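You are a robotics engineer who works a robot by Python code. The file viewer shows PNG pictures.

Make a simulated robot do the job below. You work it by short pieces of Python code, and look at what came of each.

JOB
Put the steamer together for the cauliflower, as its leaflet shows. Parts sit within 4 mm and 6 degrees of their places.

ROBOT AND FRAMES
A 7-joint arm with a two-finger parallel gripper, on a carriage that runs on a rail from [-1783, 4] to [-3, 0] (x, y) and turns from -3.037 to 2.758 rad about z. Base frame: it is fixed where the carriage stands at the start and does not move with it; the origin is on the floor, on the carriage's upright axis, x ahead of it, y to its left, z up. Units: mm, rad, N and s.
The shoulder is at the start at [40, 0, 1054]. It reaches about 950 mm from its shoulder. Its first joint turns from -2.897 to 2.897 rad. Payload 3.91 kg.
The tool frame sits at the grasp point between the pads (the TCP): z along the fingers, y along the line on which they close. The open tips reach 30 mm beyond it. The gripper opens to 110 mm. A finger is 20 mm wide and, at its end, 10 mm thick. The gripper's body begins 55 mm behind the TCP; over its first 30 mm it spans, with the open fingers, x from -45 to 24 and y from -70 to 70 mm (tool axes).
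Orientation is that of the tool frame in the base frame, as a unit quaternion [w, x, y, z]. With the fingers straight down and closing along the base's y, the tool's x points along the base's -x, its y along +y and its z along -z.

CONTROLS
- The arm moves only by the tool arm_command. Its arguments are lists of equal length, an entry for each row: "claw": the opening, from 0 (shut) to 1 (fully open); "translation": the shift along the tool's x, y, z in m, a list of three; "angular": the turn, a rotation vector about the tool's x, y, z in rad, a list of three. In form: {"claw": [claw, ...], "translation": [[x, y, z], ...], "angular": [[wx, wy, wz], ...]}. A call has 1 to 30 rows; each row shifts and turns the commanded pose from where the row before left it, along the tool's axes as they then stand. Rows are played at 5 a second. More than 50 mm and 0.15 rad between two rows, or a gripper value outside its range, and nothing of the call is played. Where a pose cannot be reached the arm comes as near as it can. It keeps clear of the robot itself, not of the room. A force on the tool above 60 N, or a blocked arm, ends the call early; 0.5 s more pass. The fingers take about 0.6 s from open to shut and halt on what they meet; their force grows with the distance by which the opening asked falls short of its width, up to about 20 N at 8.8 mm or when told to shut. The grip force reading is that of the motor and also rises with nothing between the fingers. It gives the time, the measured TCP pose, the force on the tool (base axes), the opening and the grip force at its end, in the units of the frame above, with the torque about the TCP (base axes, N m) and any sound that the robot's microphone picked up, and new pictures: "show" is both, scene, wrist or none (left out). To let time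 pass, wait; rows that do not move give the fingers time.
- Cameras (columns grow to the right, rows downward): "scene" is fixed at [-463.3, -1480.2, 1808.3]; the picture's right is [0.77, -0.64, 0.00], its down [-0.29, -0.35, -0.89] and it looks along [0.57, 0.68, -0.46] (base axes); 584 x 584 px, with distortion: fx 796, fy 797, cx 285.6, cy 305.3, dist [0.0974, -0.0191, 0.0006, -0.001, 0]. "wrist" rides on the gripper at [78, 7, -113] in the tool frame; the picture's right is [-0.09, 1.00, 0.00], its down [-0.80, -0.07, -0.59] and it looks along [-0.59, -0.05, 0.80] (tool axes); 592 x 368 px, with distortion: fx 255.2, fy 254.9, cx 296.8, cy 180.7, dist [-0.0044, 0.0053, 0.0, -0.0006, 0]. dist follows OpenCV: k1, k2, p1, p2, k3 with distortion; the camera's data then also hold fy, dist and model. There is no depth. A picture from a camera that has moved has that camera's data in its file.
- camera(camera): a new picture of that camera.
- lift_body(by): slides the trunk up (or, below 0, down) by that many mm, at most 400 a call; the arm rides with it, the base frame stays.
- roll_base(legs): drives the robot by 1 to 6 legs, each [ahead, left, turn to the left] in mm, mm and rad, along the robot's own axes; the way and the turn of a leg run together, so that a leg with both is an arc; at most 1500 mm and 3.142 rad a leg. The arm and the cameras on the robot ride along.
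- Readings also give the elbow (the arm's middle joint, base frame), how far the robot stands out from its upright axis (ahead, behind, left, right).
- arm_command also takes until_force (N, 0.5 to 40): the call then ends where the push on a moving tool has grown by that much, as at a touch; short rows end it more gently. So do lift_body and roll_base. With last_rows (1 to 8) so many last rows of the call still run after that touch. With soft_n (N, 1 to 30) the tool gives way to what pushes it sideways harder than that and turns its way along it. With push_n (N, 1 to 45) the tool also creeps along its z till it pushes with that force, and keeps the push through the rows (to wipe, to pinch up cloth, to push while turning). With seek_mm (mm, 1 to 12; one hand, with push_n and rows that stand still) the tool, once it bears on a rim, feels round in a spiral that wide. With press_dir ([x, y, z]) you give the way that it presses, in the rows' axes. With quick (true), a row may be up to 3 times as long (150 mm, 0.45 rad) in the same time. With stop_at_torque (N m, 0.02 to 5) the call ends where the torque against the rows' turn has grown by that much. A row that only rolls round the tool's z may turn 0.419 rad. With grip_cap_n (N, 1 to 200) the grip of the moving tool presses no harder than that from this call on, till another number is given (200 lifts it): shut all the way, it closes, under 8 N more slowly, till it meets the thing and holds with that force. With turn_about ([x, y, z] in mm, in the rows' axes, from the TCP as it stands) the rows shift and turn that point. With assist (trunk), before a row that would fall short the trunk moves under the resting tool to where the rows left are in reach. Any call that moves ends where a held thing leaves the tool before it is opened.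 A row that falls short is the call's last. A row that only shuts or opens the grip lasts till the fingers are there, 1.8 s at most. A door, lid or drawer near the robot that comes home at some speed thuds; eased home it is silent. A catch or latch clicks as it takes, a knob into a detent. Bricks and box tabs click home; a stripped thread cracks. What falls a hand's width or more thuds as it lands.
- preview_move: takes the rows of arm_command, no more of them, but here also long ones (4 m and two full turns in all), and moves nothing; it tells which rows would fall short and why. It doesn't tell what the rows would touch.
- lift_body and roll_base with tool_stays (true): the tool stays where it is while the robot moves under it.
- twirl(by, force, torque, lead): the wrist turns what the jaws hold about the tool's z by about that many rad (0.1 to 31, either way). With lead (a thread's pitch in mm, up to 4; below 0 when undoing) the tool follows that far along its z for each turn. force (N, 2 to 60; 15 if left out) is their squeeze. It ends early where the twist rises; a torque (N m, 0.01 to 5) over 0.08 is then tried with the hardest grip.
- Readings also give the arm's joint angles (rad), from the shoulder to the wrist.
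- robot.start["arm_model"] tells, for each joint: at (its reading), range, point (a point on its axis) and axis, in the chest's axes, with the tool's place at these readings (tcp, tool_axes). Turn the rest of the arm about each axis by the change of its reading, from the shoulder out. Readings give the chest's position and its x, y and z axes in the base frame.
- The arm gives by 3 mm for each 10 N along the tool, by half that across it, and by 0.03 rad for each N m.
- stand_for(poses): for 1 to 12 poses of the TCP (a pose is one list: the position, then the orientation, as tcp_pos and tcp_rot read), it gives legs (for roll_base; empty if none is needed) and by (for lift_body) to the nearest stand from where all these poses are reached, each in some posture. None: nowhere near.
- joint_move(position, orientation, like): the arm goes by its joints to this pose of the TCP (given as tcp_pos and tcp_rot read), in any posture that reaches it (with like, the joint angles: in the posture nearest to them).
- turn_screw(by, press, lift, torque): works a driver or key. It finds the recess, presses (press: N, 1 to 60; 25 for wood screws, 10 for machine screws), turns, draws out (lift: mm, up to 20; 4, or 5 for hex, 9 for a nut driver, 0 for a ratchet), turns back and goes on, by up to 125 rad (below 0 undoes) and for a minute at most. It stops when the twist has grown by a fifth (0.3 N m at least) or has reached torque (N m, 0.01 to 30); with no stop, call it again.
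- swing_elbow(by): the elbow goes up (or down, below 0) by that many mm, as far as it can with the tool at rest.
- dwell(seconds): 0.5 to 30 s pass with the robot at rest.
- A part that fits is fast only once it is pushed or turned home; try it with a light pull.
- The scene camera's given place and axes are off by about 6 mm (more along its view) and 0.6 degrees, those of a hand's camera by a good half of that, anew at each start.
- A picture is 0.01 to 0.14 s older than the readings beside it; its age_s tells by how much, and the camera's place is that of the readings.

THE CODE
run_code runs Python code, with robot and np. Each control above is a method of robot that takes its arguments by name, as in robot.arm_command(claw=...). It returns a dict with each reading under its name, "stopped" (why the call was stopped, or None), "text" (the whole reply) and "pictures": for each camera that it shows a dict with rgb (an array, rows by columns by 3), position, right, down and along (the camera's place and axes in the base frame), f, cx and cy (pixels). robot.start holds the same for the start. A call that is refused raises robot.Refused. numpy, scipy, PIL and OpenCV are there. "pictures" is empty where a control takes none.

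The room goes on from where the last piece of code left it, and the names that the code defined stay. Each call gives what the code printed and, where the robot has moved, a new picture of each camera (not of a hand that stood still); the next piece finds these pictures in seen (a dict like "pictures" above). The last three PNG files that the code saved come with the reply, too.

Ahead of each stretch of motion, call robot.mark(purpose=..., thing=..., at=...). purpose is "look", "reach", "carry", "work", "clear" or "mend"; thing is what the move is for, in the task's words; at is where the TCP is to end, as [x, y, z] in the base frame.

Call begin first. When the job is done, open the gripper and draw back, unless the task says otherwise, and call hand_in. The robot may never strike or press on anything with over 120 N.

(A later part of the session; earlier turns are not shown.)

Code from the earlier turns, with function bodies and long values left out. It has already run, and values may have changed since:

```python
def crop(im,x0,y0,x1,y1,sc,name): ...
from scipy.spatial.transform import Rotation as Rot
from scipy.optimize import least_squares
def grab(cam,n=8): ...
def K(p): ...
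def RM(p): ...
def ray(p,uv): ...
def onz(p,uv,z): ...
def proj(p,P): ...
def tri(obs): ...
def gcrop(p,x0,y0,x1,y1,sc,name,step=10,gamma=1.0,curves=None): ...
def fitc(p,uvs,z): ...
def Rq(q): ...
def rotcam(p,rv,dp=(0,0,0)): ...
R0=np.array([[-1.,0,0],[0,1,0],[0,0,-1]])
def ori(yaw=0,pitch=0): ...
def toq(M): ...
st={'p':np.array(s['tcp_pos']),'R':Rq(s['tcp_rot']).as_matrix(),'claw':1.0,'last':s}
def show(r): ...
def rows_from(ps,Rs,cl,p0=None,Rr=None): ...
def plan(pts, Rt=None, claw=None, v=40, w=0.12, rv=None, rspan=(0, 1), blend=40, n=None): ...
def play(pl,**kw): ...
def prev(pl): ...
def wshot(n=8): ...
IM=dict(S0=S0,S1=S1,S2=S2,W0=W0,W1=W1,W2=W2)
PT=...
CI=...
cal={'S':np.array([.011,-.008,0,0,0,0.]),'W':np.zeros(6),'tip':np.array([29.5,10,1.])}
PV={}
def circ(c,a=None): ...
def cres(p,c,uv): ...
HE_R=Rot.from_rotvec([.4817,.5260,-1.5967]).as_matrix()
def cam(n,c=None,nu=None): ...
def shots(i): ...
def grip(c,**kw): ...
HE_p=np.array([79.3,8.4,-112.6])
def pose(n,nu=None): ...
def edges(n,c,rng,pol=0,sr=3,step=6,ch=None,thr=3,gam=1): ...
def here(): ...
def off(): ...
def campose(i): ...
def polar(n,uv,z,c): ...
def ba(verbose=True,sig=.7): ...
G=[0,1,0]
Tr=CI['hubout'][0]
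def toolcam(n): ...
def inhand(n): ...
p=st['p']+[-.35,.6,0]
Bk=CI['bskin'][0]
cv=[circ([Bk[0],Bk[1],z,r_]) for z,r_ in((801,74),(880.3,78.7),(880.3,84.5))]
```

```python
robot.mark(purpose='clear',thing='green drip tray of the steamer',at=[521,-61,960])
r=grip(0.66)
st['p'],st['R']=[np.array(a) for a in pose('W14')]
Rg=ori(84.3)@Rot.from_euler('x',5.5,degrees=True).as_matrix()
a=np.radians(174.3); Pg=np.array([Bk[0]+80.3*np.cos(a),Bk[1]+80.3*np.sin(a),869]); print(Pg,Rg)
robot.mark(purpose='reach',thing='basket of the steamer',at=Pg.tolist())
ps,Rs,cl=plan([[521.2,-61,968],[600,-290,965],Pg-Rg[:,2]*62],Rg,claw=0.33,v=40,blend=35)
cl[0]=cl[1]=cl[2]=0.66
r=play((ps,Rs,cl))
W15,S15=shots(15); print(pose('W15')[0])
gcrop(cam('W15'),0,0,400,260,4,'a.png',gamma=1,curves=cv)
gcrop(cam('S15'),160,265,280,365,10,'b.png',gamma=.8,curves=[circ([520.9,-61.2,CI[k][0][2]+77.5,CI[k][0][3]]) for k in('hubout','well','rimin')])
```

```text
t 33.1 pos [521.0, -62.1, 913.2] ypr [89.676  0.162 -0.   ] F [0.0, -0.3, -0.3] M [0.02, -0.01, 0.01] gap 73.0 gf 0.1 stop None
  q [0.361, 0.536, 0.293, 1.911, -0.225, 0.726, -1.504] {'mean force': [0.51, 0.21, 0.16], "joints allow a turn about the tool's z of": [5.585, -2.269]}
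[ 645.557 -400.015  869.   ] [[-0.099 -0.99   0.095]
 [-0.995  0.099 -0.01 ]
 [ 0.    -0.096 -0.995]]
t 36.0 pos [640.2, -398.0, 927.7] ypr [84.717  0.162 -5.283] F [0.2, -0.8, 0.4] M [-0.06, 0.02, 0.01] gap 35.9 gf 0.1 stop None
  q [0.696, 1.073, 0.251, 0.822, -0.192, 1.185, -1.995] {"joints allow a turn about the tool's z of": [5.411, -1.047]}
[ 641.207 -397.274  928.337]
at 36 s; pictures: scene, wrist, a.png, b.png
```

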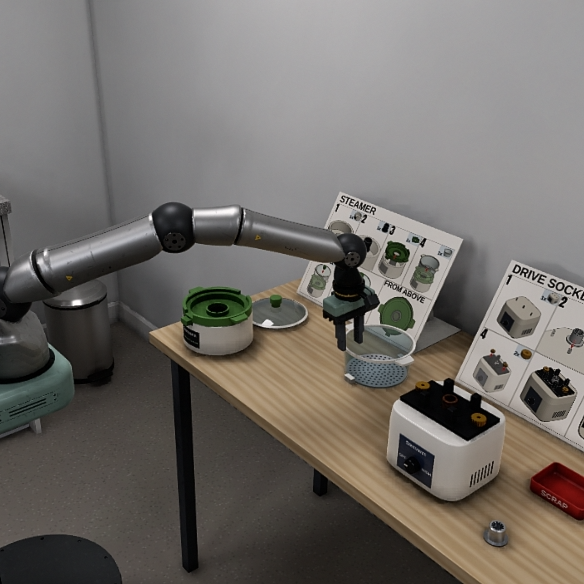

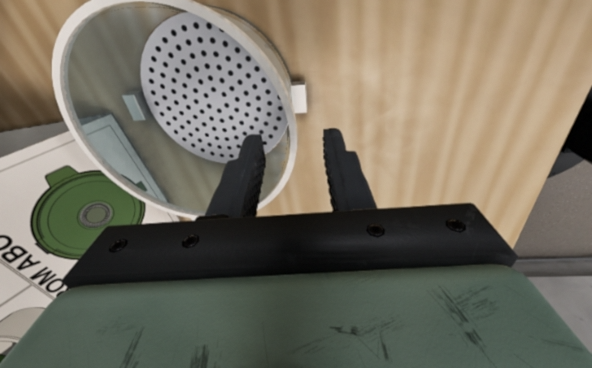

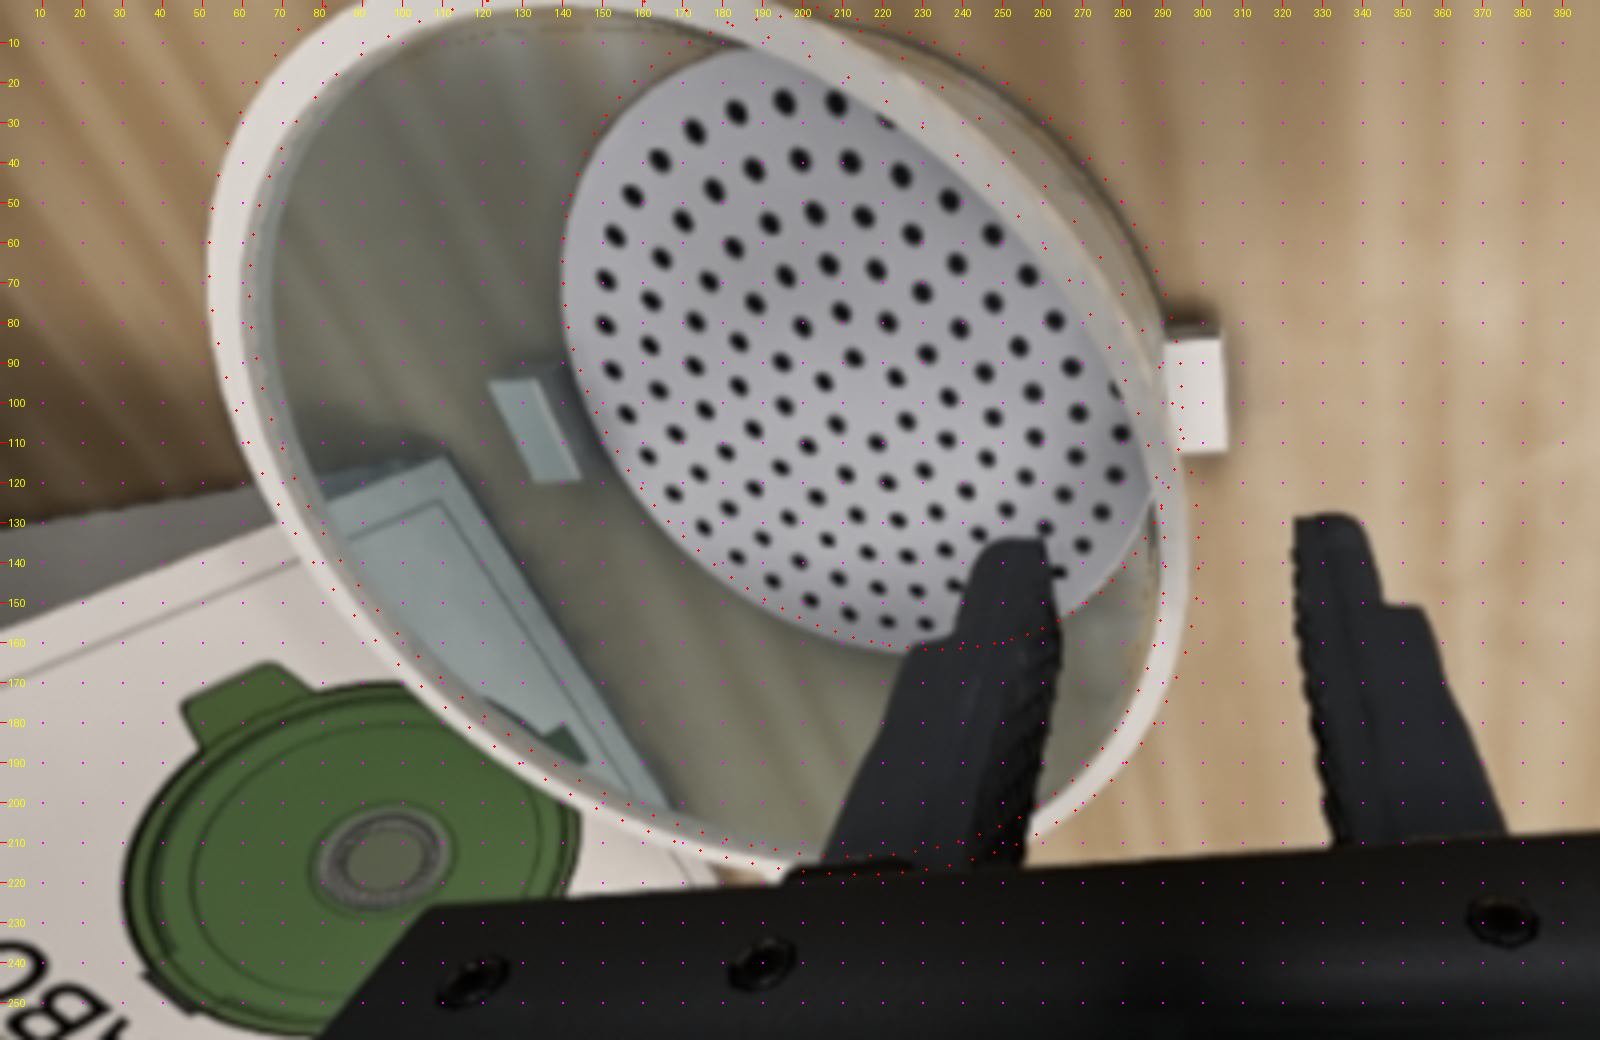

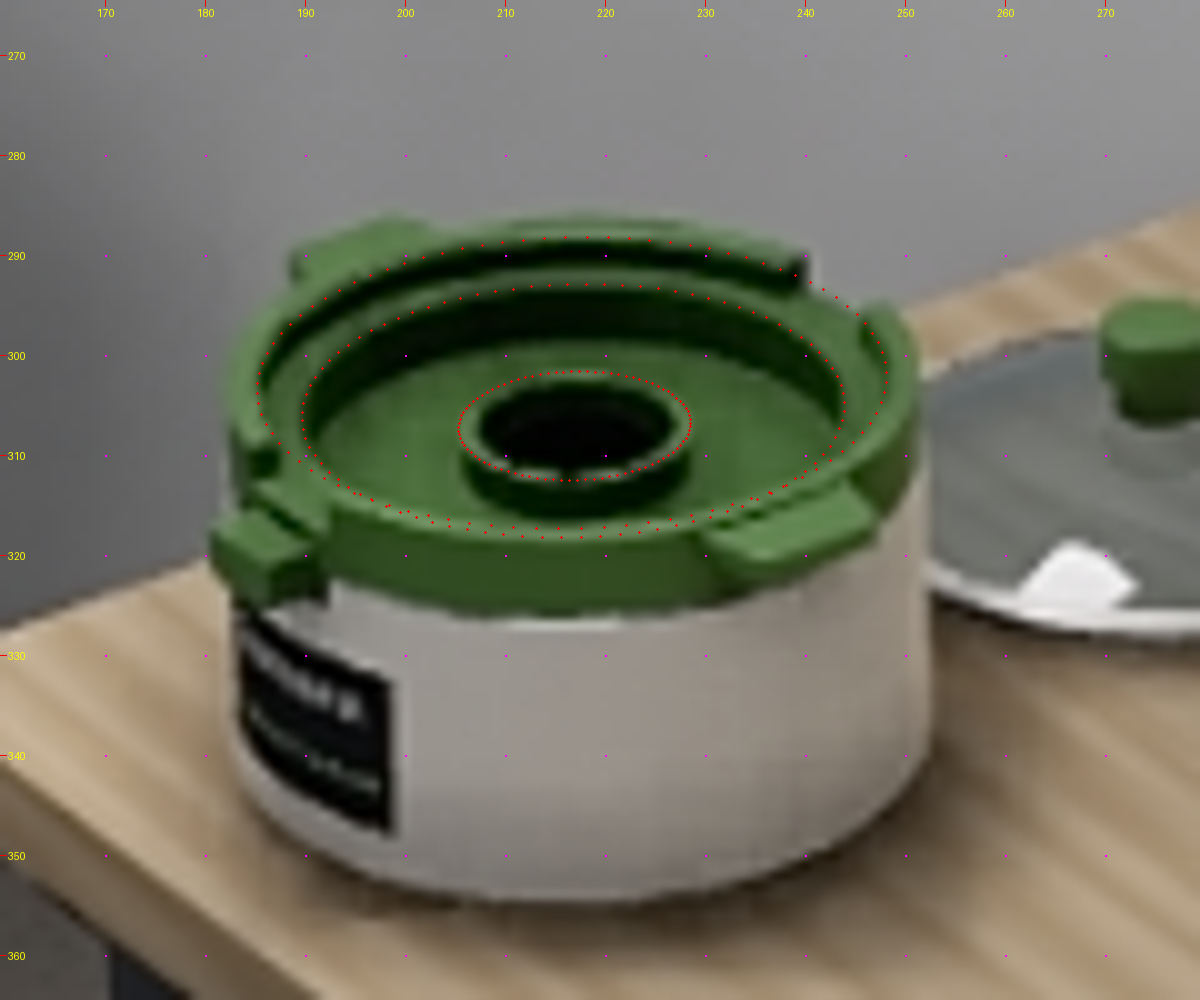

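```python
from scipy import ndimage as ndi
def blobs(n,thr=.55):
    g=IM[n]['rgb'].mean(2); bg=ndi.grey_closing(g,size=(13,13)); d=1-g/np.maximum(bg,1)
    lab,m=ndi.label((d>1-thr-.1)&(bg>70)); out=[]
    for i,sl in enumerate(ndi.find_objects(lab)):
        mk=lab[sl]==i+1; A=mk.sum()
        if 4<=A<=110 and max(mk.shape)<=14 and A>.5*mk.size:
            w_=d[sl]*mk; yy,xx=np.mgrid[sl]; out.append([(xx*w_).sum()/w_.sum(),(yy*w_).sum()/w_.sum()])
    return np.array(out)
def holes(sp): return np.array([[k*sp*np.cos(2*np.pi*j/(6*k)+np.pi/2),k*sp*np.sin(2*np.pi*j/(6*k)+np.pi/2),0] for k in range(1,7) for j in range(6*k)])
for n in('W15','W2'):
    b=blobs(n); P=onz(cam(n),b,804.8)[:,:2]; P=P[np.hypot(*(P-Bk[:2]).T)<68]
    def f(x):
        Hh=(holes(x[3])@Rot.from_euler('z',x[2],degrees=True).as_matrix().T)[:,:2]+x[:2]
        j=np.argmin(np.linalg.norm(P[:,None]-Hh[None],axis=2),1); return (P-Hh[j]).ravel()
    q=least_squares(f,[Bk[0],Bk[1],-5.7,10.5],loss='soft_l1',f_scale=.3); print(n,len(P),q.x,np.median(np.abs(q.fun)),np.percentile(np.abs(q.fun),90))
Bl=[0,0,1]
CI['bskout'][1]['W15']=edges('W15',CI['bskout'][0]+[.5,1,0,-.5],[(-50,25),(170,185),(135,165)],-1,2.5,ch=Bl,thr=8)
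CI['bskin'][1]['W15']=edges('W15',CI['bskin'][0]+[.5,1,0,0],[(-60,70),(135,185)],1,2.5,ch=Bl,thr=8)
CI['bskin'][1]['W2']=edges('W2',CI['bskin'][0],[(95,260)],1,2,ch=Bl,thr=8)
CI['bskout'][1]['W2']=edges('W2',CI['bskout'][0],[(-30,0),(-75,-50),(200,240)],-1,2,ch=Bl,thr=8)
CI['bskin'][1]['W9']=[(497,230.3),(530,199.5),(560,179),(590,163)]
CI['bskin'][1]['W3']=[(0.5,191),(36,221),(60,248),(70.5,266.5)]
PT['bfloor'].append(('W15',(215.8,99.7)))
PT['lugR'].append(('W15',(306.3,112)));PT['lugL'].append(('W15',(304.5,84)))
ba(False)
for k in('bskin','bskout','basein','lid'):print(k,CI[k][0])
for k in('bfloor','lugL','lugR'):print(k,PV[k])
print(cal,pose('W15')[0],Rot.from_matrix(pose('W15')[1]@R0.T).as_euler('ZYX',degrees=True))
Bk=CI['bskin'][0]
print(polar('W15',[(121.3,94.7),(133,120),(133.7,94),(144.7,119),(304.5,84),(306.3,112)],813.5,Bk))
print(polar('W15',[(250,17.5),(280,53),(290,78)],801,Bk),polar('W15',[(139.5,67),(170,133),(215,161.5)],804.5,Bk))
```

```text
W15 116 [ 727.346 -406.426   -5.568   10.262] 0.050326273499933905 0.15214844954214185
W2 111 [ 725.769 -408.049   -5.634   10.207] 0.08007972217987458 0.20133737857069609
bskin [ 725.619 -407.759  880.206   78.889]
bskout [ 725.824 -407.828  879.772   84.225]
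basein [520.895 -61.132 884.07   69.632]
lid [711.829 -52.646 811.038  84.792]
bfloor [ 725.55  -407.828  804.532]
lugL [ 638.747 -411.792  813.869]
lugR [ 641.003 -386.859  813.719]
{'S': array([ 0.013, -0.004,  0.014,  2.904, -2.599,  9.865]), 'W': array([-0.006, -0.003,  0.   ,  0.646,  2.292,  2.909]), 'tip': array([29.993,  9.606,  1.159])} [ 640.355 -397.753  926.954] [84.677  0.12  -5.203]
[[86.6, -13.6], [87.3, 2.9], [74.2, -15.0], [74.6, 3.9], [86.7, -177.5], [86.9, 166.0]]
[[77.0, -131.1], [74.7, -157.2], [73.7, -174.1]] [[71.1, -33.3], [67.8, 22.9], [71.6, 68.0]]
at 36 s; pictures: none, as the robot has not moved
```

```python
st['p'],st['R']=[np.array(a) for a in pose('W15')]
a=np.radians(174.4); Pg=np.array([Bk[0]+80.2*np.cos(a),Bk[1]+80.2*np.sin(a),869])
Rg=ori(84.4)@Rot.from_euler('x',5.5,degrees=True).as_matrix()
r=play(plan([Pg],Rg,v=20))
W16,S16=shots(16); print(pose('W16')[0])
r=grip(0.0)
W17,S17=shots(17); print(pose('W17')[0])
def tcam(n):  # wrist camera in the tool frame
    p=dict(IM[n]); p['position']=HE_p.copy(); p['right'],p['down'],p['along']=HE_R
    return rotcam(p,cal['W'][:3],cal['W'][3:])
HO=holes(10.21)+[0,0,3.5]  # basket frame: origin at the bottom centre
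def bpose(n,t0,R0_):
    c=tcam(n); b=blobs(n); x=np.zeros(6)
    PR=lambda x,X:proj(c,X@(R0_@Rot.from_rotvec(x[:3]).as_matrix()).T+t0+x[3:])
    for gate in(5,3,1.5,1):
        D=np.linalg.norm(b[:,None]-PR(x,HO)[None],axis=2); j=D.argmin(1); m=D.min(1)<gate
        q=least_squares(lambda x:(PR(x,HO[j[m]])-b[m]).ravel(),x,loss='soft_l1',f_scale=.3,x_scale='jac'); x=q.x
    print(n,'holes',m.sum(),'rms',np.sqrt(np.mean(q.fun**2)).round(2))
    return t0+x[3:],R0_@Rot.from_rotvec(x[:3]).as_matrix()
def bworld(n,t,Rb):
    T_,R_=pose(n); return T_+R_@t,R_@Rb
def bshow(n,t,Rb):
    P,Q=bworld(n,t,Rb); print('  basket',P,Rot.from_matrix(Q).as_euler('ZYX',degrees=True),'in hand',t)
    return [X@Q.T+P for X in(HO,circ([0,0,79.2,78.9]),circ([0,0,79.2,84]),circ([0,0,0,74]))]
T_,R_=pose('W16'); t16,R16=bpose('W16',R_.T@(np.array([Bk[0],Bk[1],801])-T_),R_.T@Rot.from_euler('z',-5.6,degrees=True).as_matrix()); bshow('W16',t16,R16)
t17,R17=bpose('W17',t16,R16)
gcrop(cam('W17'),0,0,400,260,4,'a.png',curves=bshow('W17',t17,R17))
```

```text
t 37.2 pos [645.8, -401.4, 870.1] ypr [84.26  -0.438 -5.496] F [-0.2, 0.5, -0.1] M [0.01, -0.02, -0.04] gap 35.9 gf 0.1 stop None
  q [0.693, 1.164, 0.246, 0.799, -0.195, 1.114, -1.991] {"joints allow a turn about the tool's z of": [5.411, -1.222]}
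[ 646.496 -400.802  869.839]
t 37.7 pos [645.8, -401.4, 870.2] ypr [84.251 -0.268 -5.343] F [0.1, 0.4, 0.8] M [-0.01, 0.12, -0.02] gap 3.8 gf 19.5 stop None
  q [0.691, 1.166, 0.246, 0.798, -0.195, 1.117, -1.991] {'mean force': [0.24, -0.6, 0.36], "joints allow a turn about the tool's z of": [5.411, -1.222]}
[ 646.046 -399.901  870.485]
W16 holes 93 rms 0.1
  basket [ 725.51  -407.856  801.147] [-5.565  0.06   0.064] in hand [ -0.499 -72.425  75.933]
W17 holes 103 rms 0.1
  basket [ 724.085 -406.969  801.579] [-5.707 -0.013  0.012] in hand [ -0.452 -71.62   75.886]
at 38 s; pictures: scene, wrist, a.png
```

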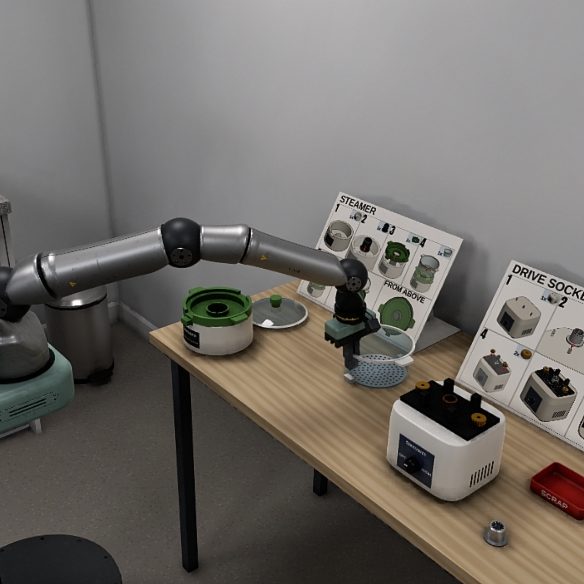

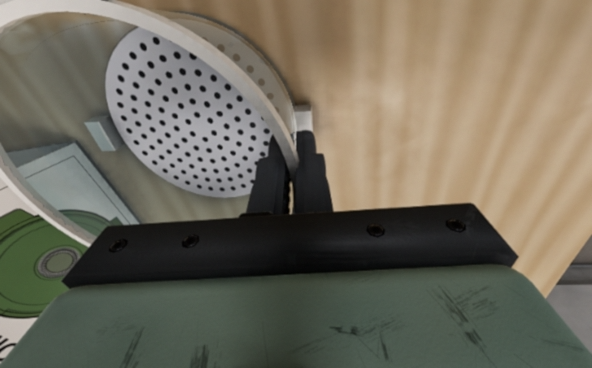

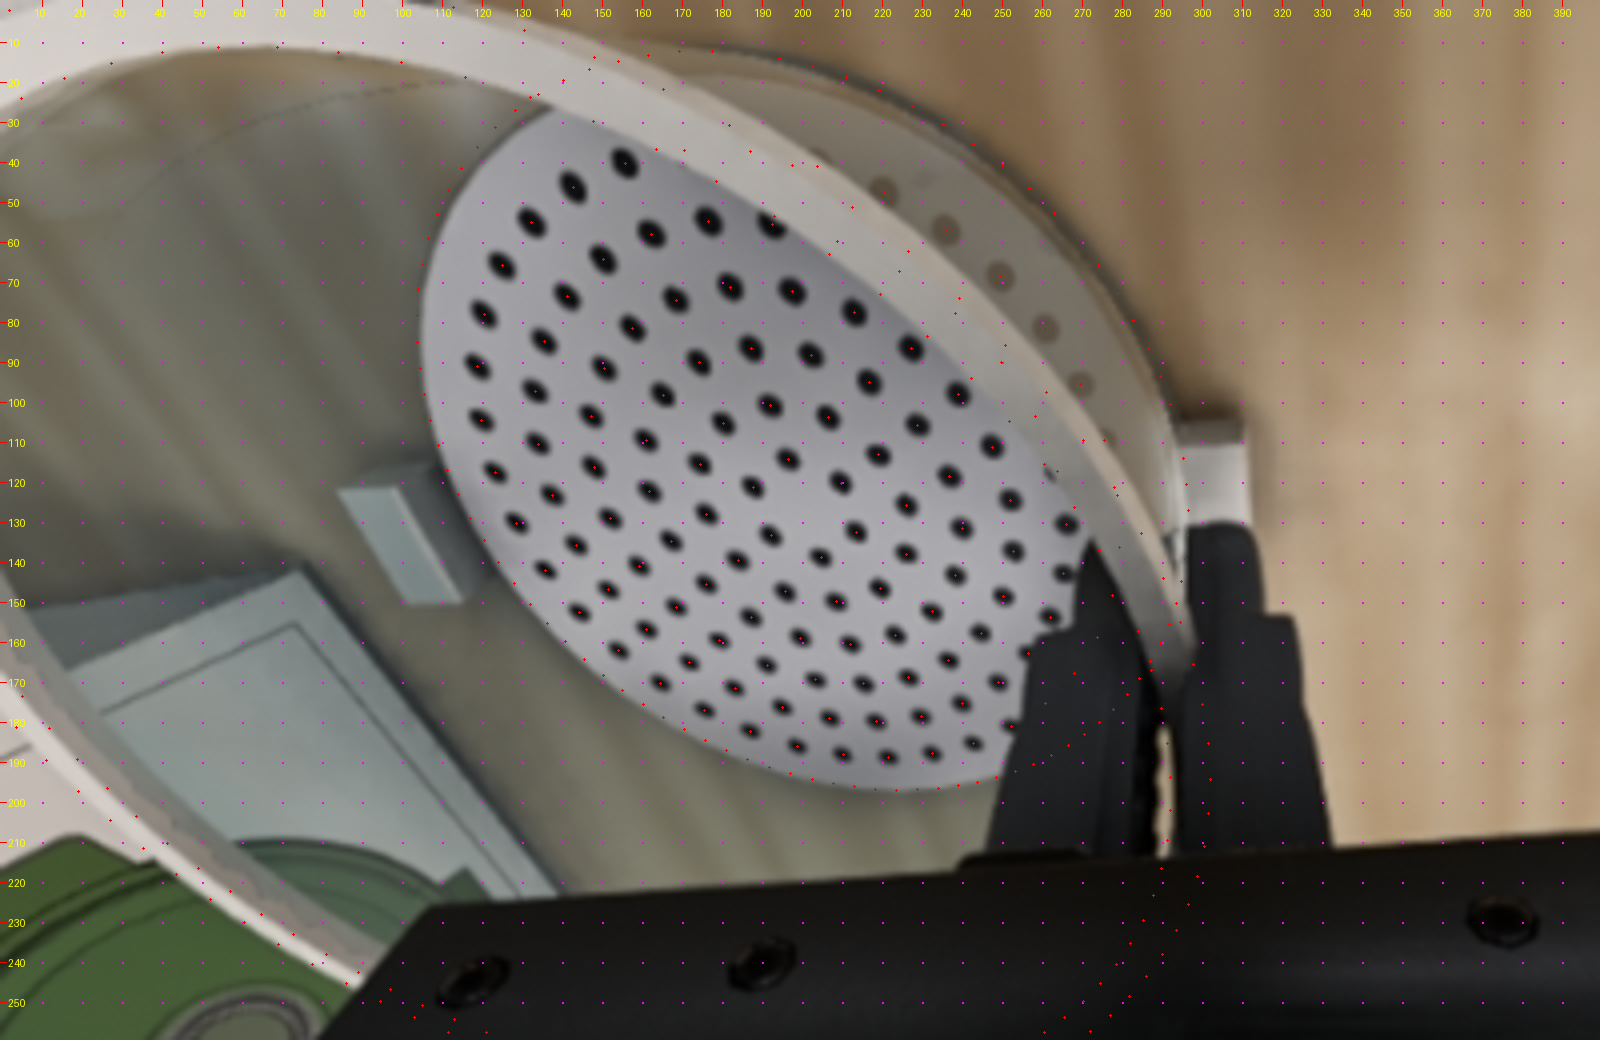

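```python
robot.mark(purpose='carry',thing='basket of the steamer',at=[442,-61,965])
r=play(plan([st['p']+[0,0,50]],None,v=14))
W18,S18=shots(18); print(pose('W18')[0])
def bsearch(n,t,Rb):
    c=tcam(n); b=blobs(n); best=None
    for ax in np.arange(-10,10.1,.5):
        for ay in np.arange(-4,4.1,1):
            Q=Rot.from_euler('xy',[ax,ay],degrees=True).as_matrix(); pv=np.array([0,0,-8.])
            t2=pv+Q@(t-pv);R2=Q@Rb
            D=np.linalg.norm(b[:,None]-proj(c,HO@R2.T+t2)[None],axis=2).min(1); sc=np.minimum(D,4).sum()
            if best is None or sc<best[0]: best=(sc,t2,R2,ax,ay)
    print('search',best[3:]); return bpose(n,best[1],best[2])
t18,R18=bsearch('W18',t17,R17)
gcrop(cam('W18'),0,0,400,260,4,'a.png',curves=bshow('W18',t18,R18))
```

```text
t 39.2 pos [646.5, -399.8, 919.5] ypr [84.258 -0.422 -5.173] F [0.4, -0.4, -2.4] M [0.0, 0.11, -0.02] gap 3.9 gf 19.8 stop None
  q [0.688, 1.108, 0.251, 0.768, -0.19, 1.204, -1.99] {"joints allow a turn about the tool's z of": [5.411, -1.047]}
[ 647.879 -398.292  920.026]
search (np.float64(0.0), np.float64(0.0))
W18 holes 103 rms 0.1
  basket [ 725.771 -405.237  850.845] [-5.729  0.151  0.162] in hand [ -0.396 -71.623  75.969]
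at 39 s; pictures: scene, wrist, a.png
```

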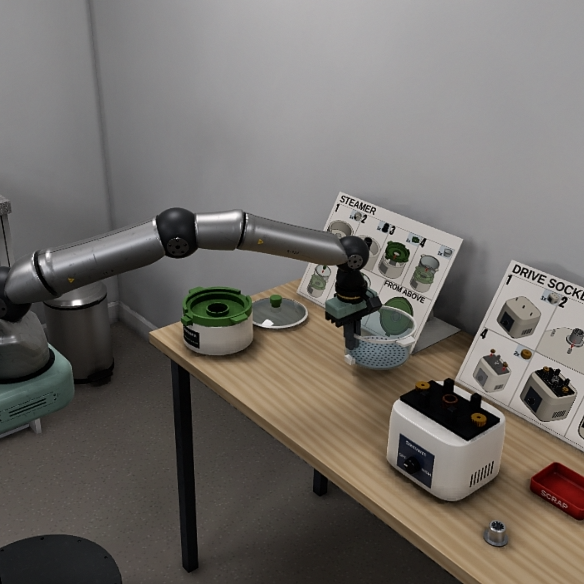

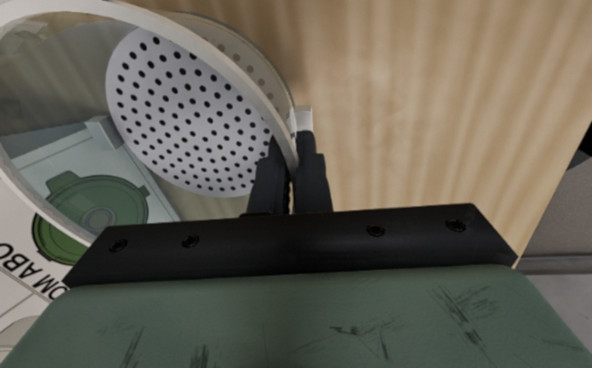

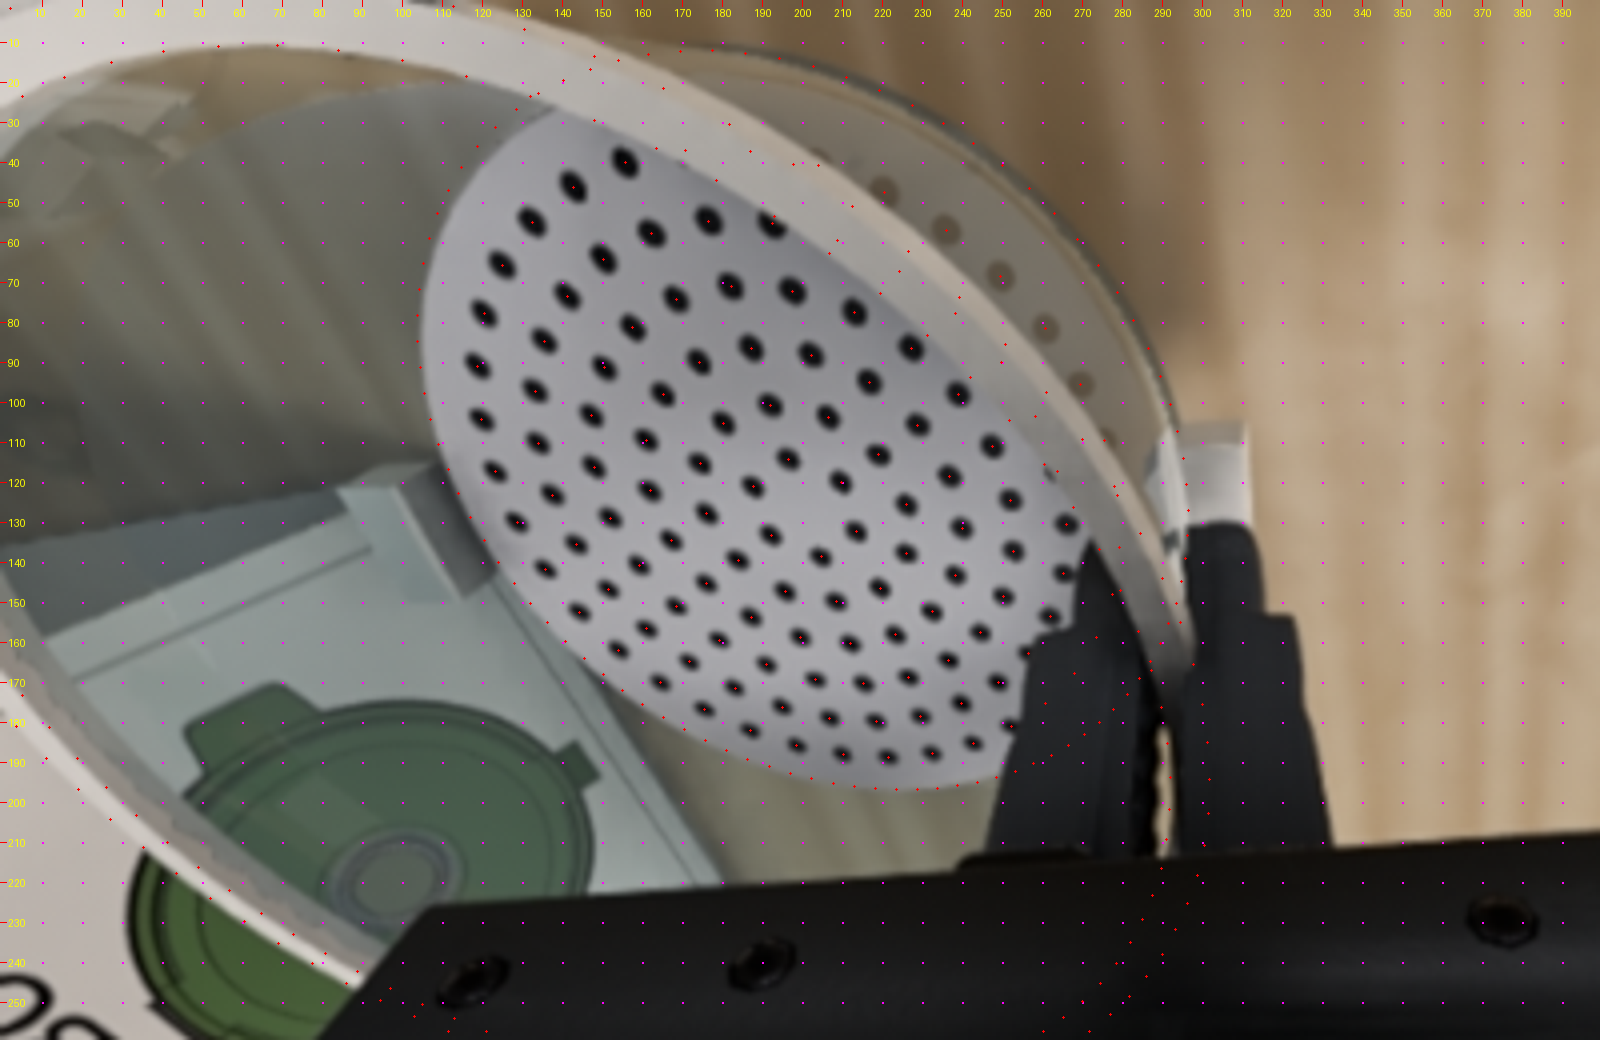

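```python
def tcp_for(Pb,yaw,t,Rb):
    Rt=Rot.from_euler('z',yaw,degrees=True).as_matrix()@Rb.T; return np.array(Pb)-Rt@t,Rt
Pt,Rt=tcp_for([520.9,-61.2,918],-.2,t18,R18); print(Pt)
p=st['p'].copy()
r=play(plan([[p[0]-30,p[1]+45,1008],Pt+[12,-20,21],Pt],Rt,v=36,blend=45))
W19,S19=shots(19); print(pose('W19')[0])
t19,R19=bpose('W19',t18,R18); bshow('W19',t19,R19)
trc=[circ([520.9,-61.2,z,r_]) for z,r_ in((896.4,65.6),(904.5,75.9),(906.5,83.7))]
gcrop(cam('W19'),50,0,370,225,5,'a.png',gamma=.7,curves=trc)
gcrop(cam('S19'),160,230,280,365,9,'b.png',gamma=.8)
```

```text
[442.52  -61.596 986.976]
t 42.3 pos [443.5, -63.6, 990.8] ypr [89.687 -0.258 -5.271] F [-0.4, 0.8, -1.6] M [-0.01, 0.19, 0.0] gap 3.9 gf 20.4 stop None
  q [0.543, 0.199, 0.41, 2.166, -0.093, 0.703, -1.641] {"joints allow a turn about the tool's z of": [4.887, -2.269]}
[443.654 -62.638 989.88 ]
W19 holes 103 rms 0.1
  basket [521.893 -62.324 920.728] [-0.29   0.114  0.01 ] in hand [ -0.406 -71.59   76.014]
at 42 s; pictures: scene, wrist, a.png, b.png
```

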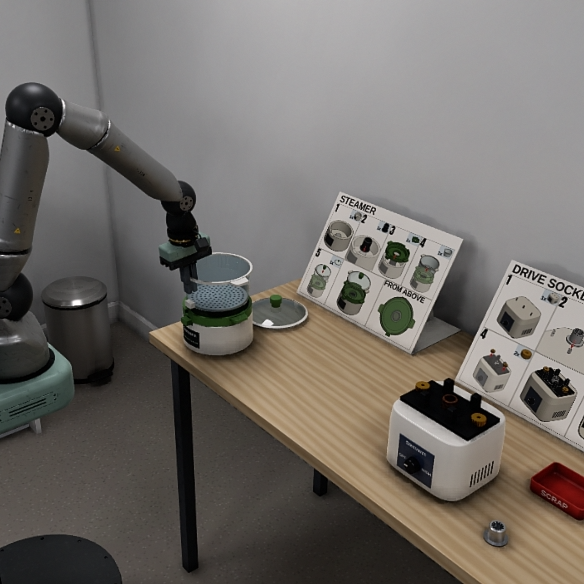

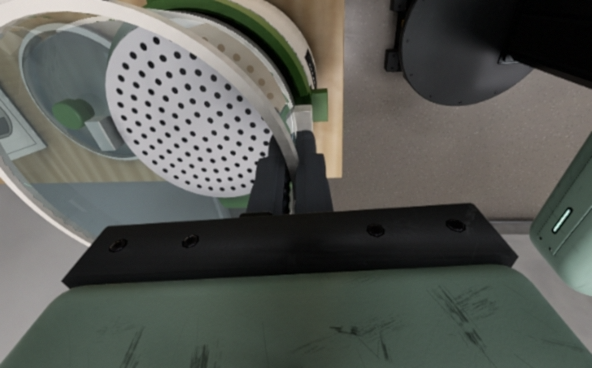

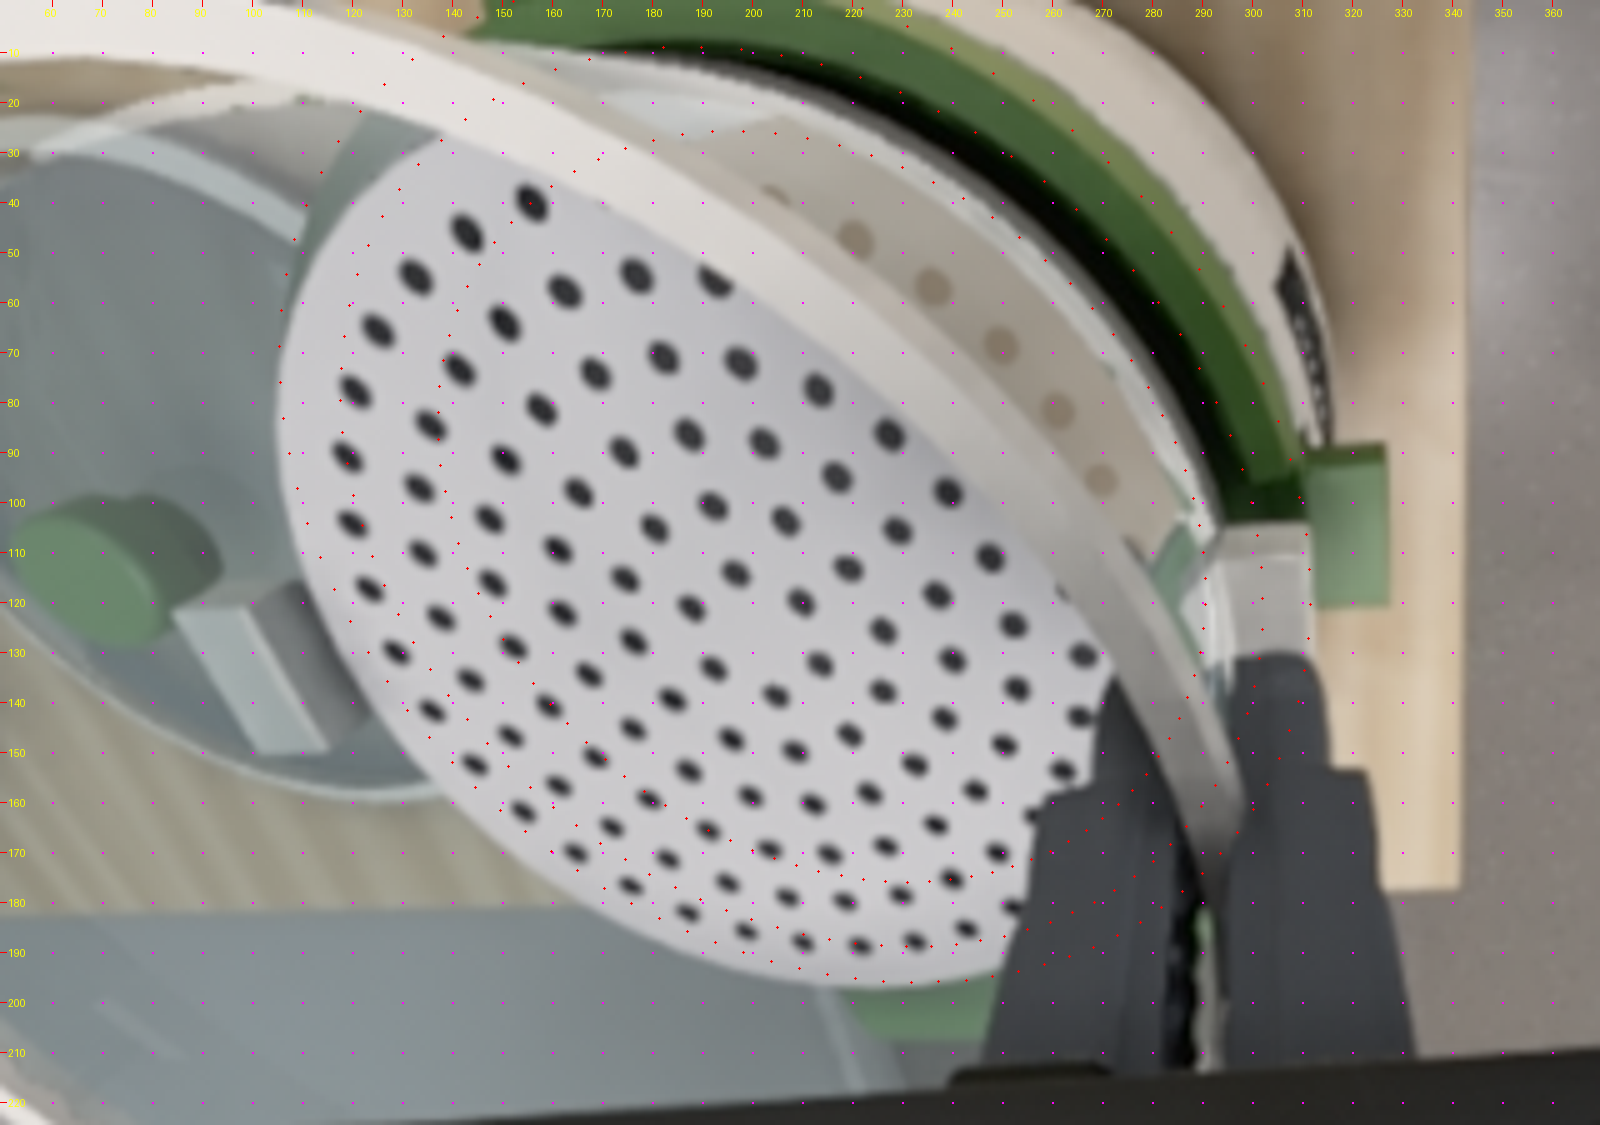

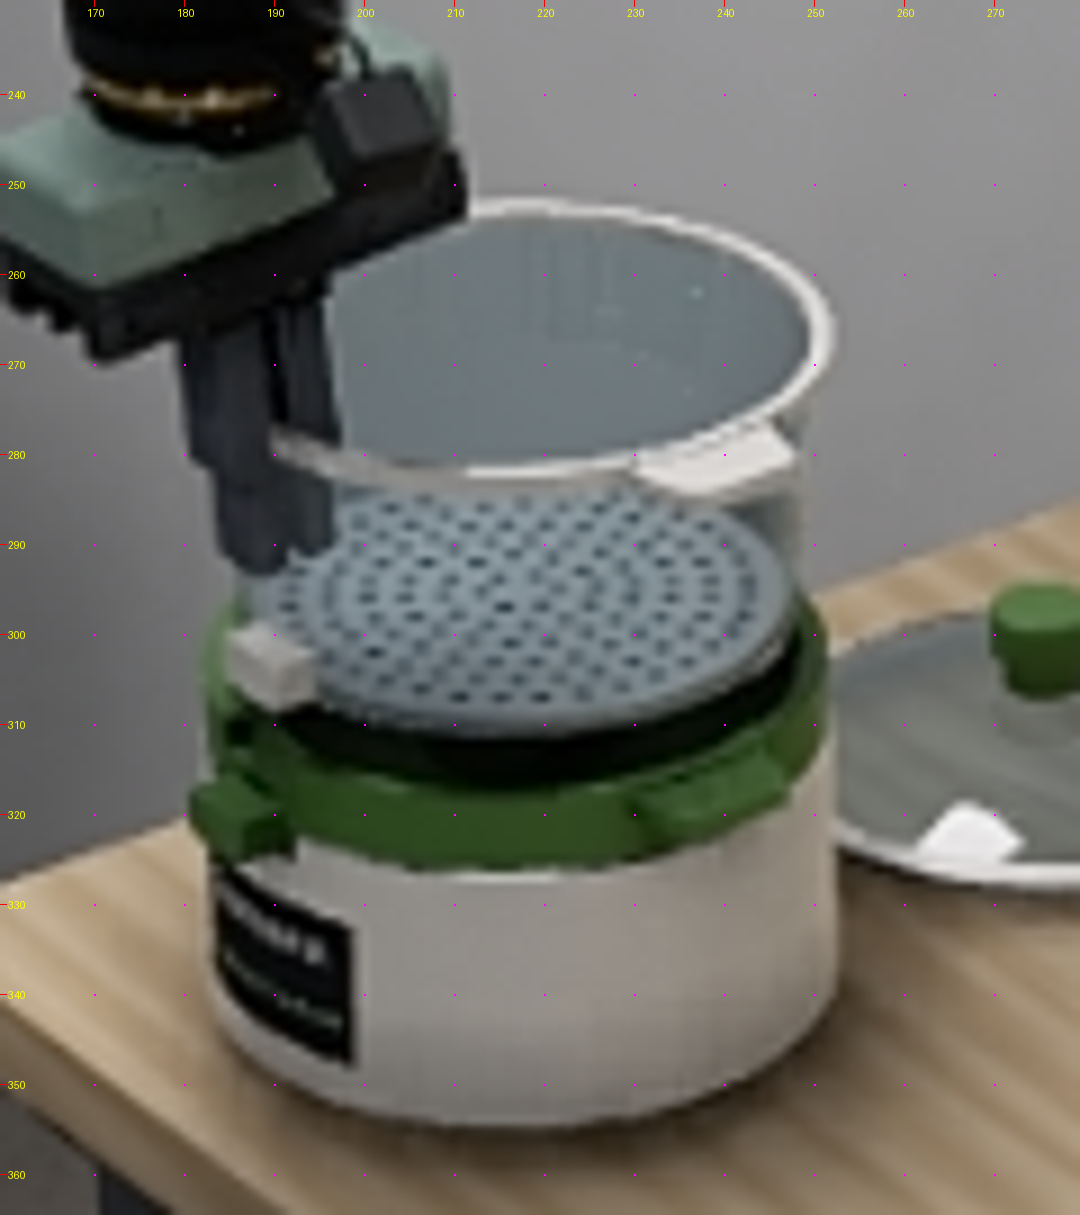

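```python
c19=cam('W19')
print('tab',onz(c19,[(326.7,92),(327.3,121)],891.8)-[520.9,-61.2,0])
print('notch edge',polar('W19',[(300,96),(308,95.3)],906.5,np.array([520.9,-61.2])))
e=edges('W19',[520.9,-61.2,904.5,75.9],[(195,250)],1,3,ch=G,step=3,gam=.7)
q=least_squares(lambda x:cres(c19,[x[0],x[1],904.5,75.9],e),[520.9,-61.2]);print(q.x,np.abs(q.fun).max(),len(e))
e=edges('W19',[520.9,-61.2,906.5,83.7],[(195,235)],1,2.5,ch=G,step=3,gam=.7)
q=least_squares(lambda x:cres(c19,[x[0],x[1],906.5,83.7],e),[520.9,-61.2]);print(q.x,np.abs(q.fun).max(),len(e))
print('knob',onz(c19,(66.5,115.3),854.7),PV['knob'])
```

```text
tab [[-96.043 -11.423 891.8  ]
 [-95.986  13.406 891.8  ]]
notch edge [[77.2, -169.3], [83.2, -170.0]]
[520.655 -61.568] 0.3657946148022017 19
[521.443 -60.672] 0.08094643061521124 13
knob [710.15  -53.402 854.7  ] [711.343 -52.106 854.544]
at 42 s; pictures: none, as the robot has not moved
```

```python
p=st['p']+[-.9,1.4,0]
r=play(plan([p+[0,0,-5],p+[0,0,-30]],None,v=3,blend=2),until_force=7)
W20,S20=shots(20); print(pose('W20')[0])
t20,R20=bpose('W20',t19,R19); bshow('W20',t20,R20)
gcrop(cam('W20'),50,0,370,225,5,'a.png',gamma=.7,curves=trc)
gcrop(cam('S20'),160,230,280,365,9,'b.png',gamma=.8)
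```

```text
t 45.0 pos [442.4, -61.7, 965.8] ypr [89.695 -0.42  -5.27 ] F [0.6, 0.3, -2.4] M [0.0, 0.16, 0.02] gap 3.9 gf 20.0 stop stopped in row 11: the force on the tool changed by as much as was asked; the commanded pose now lies on the row's line, as far along as the tool got
  q [0.522, 0.244, 0.398, 2.194, -0.127, 0.634, -1.606] {"joints allow a turn about the tool's z of": [5.76, -2.269], 'stopped in row 11': "the force on the tool changed by as much as was asked; the commanded pose now lies on the row's line, as far along as the tool got"}
[443.079 -60.426 965.664]
W20 holes 106 rms 0.1
  basket [521.413 -59.989 896.625] [-0.3    0.053  0.153] in hand [ -0.377 -71.616  75.986]
at 45 s; pictures: scene, wrist, a.png, b.png
```

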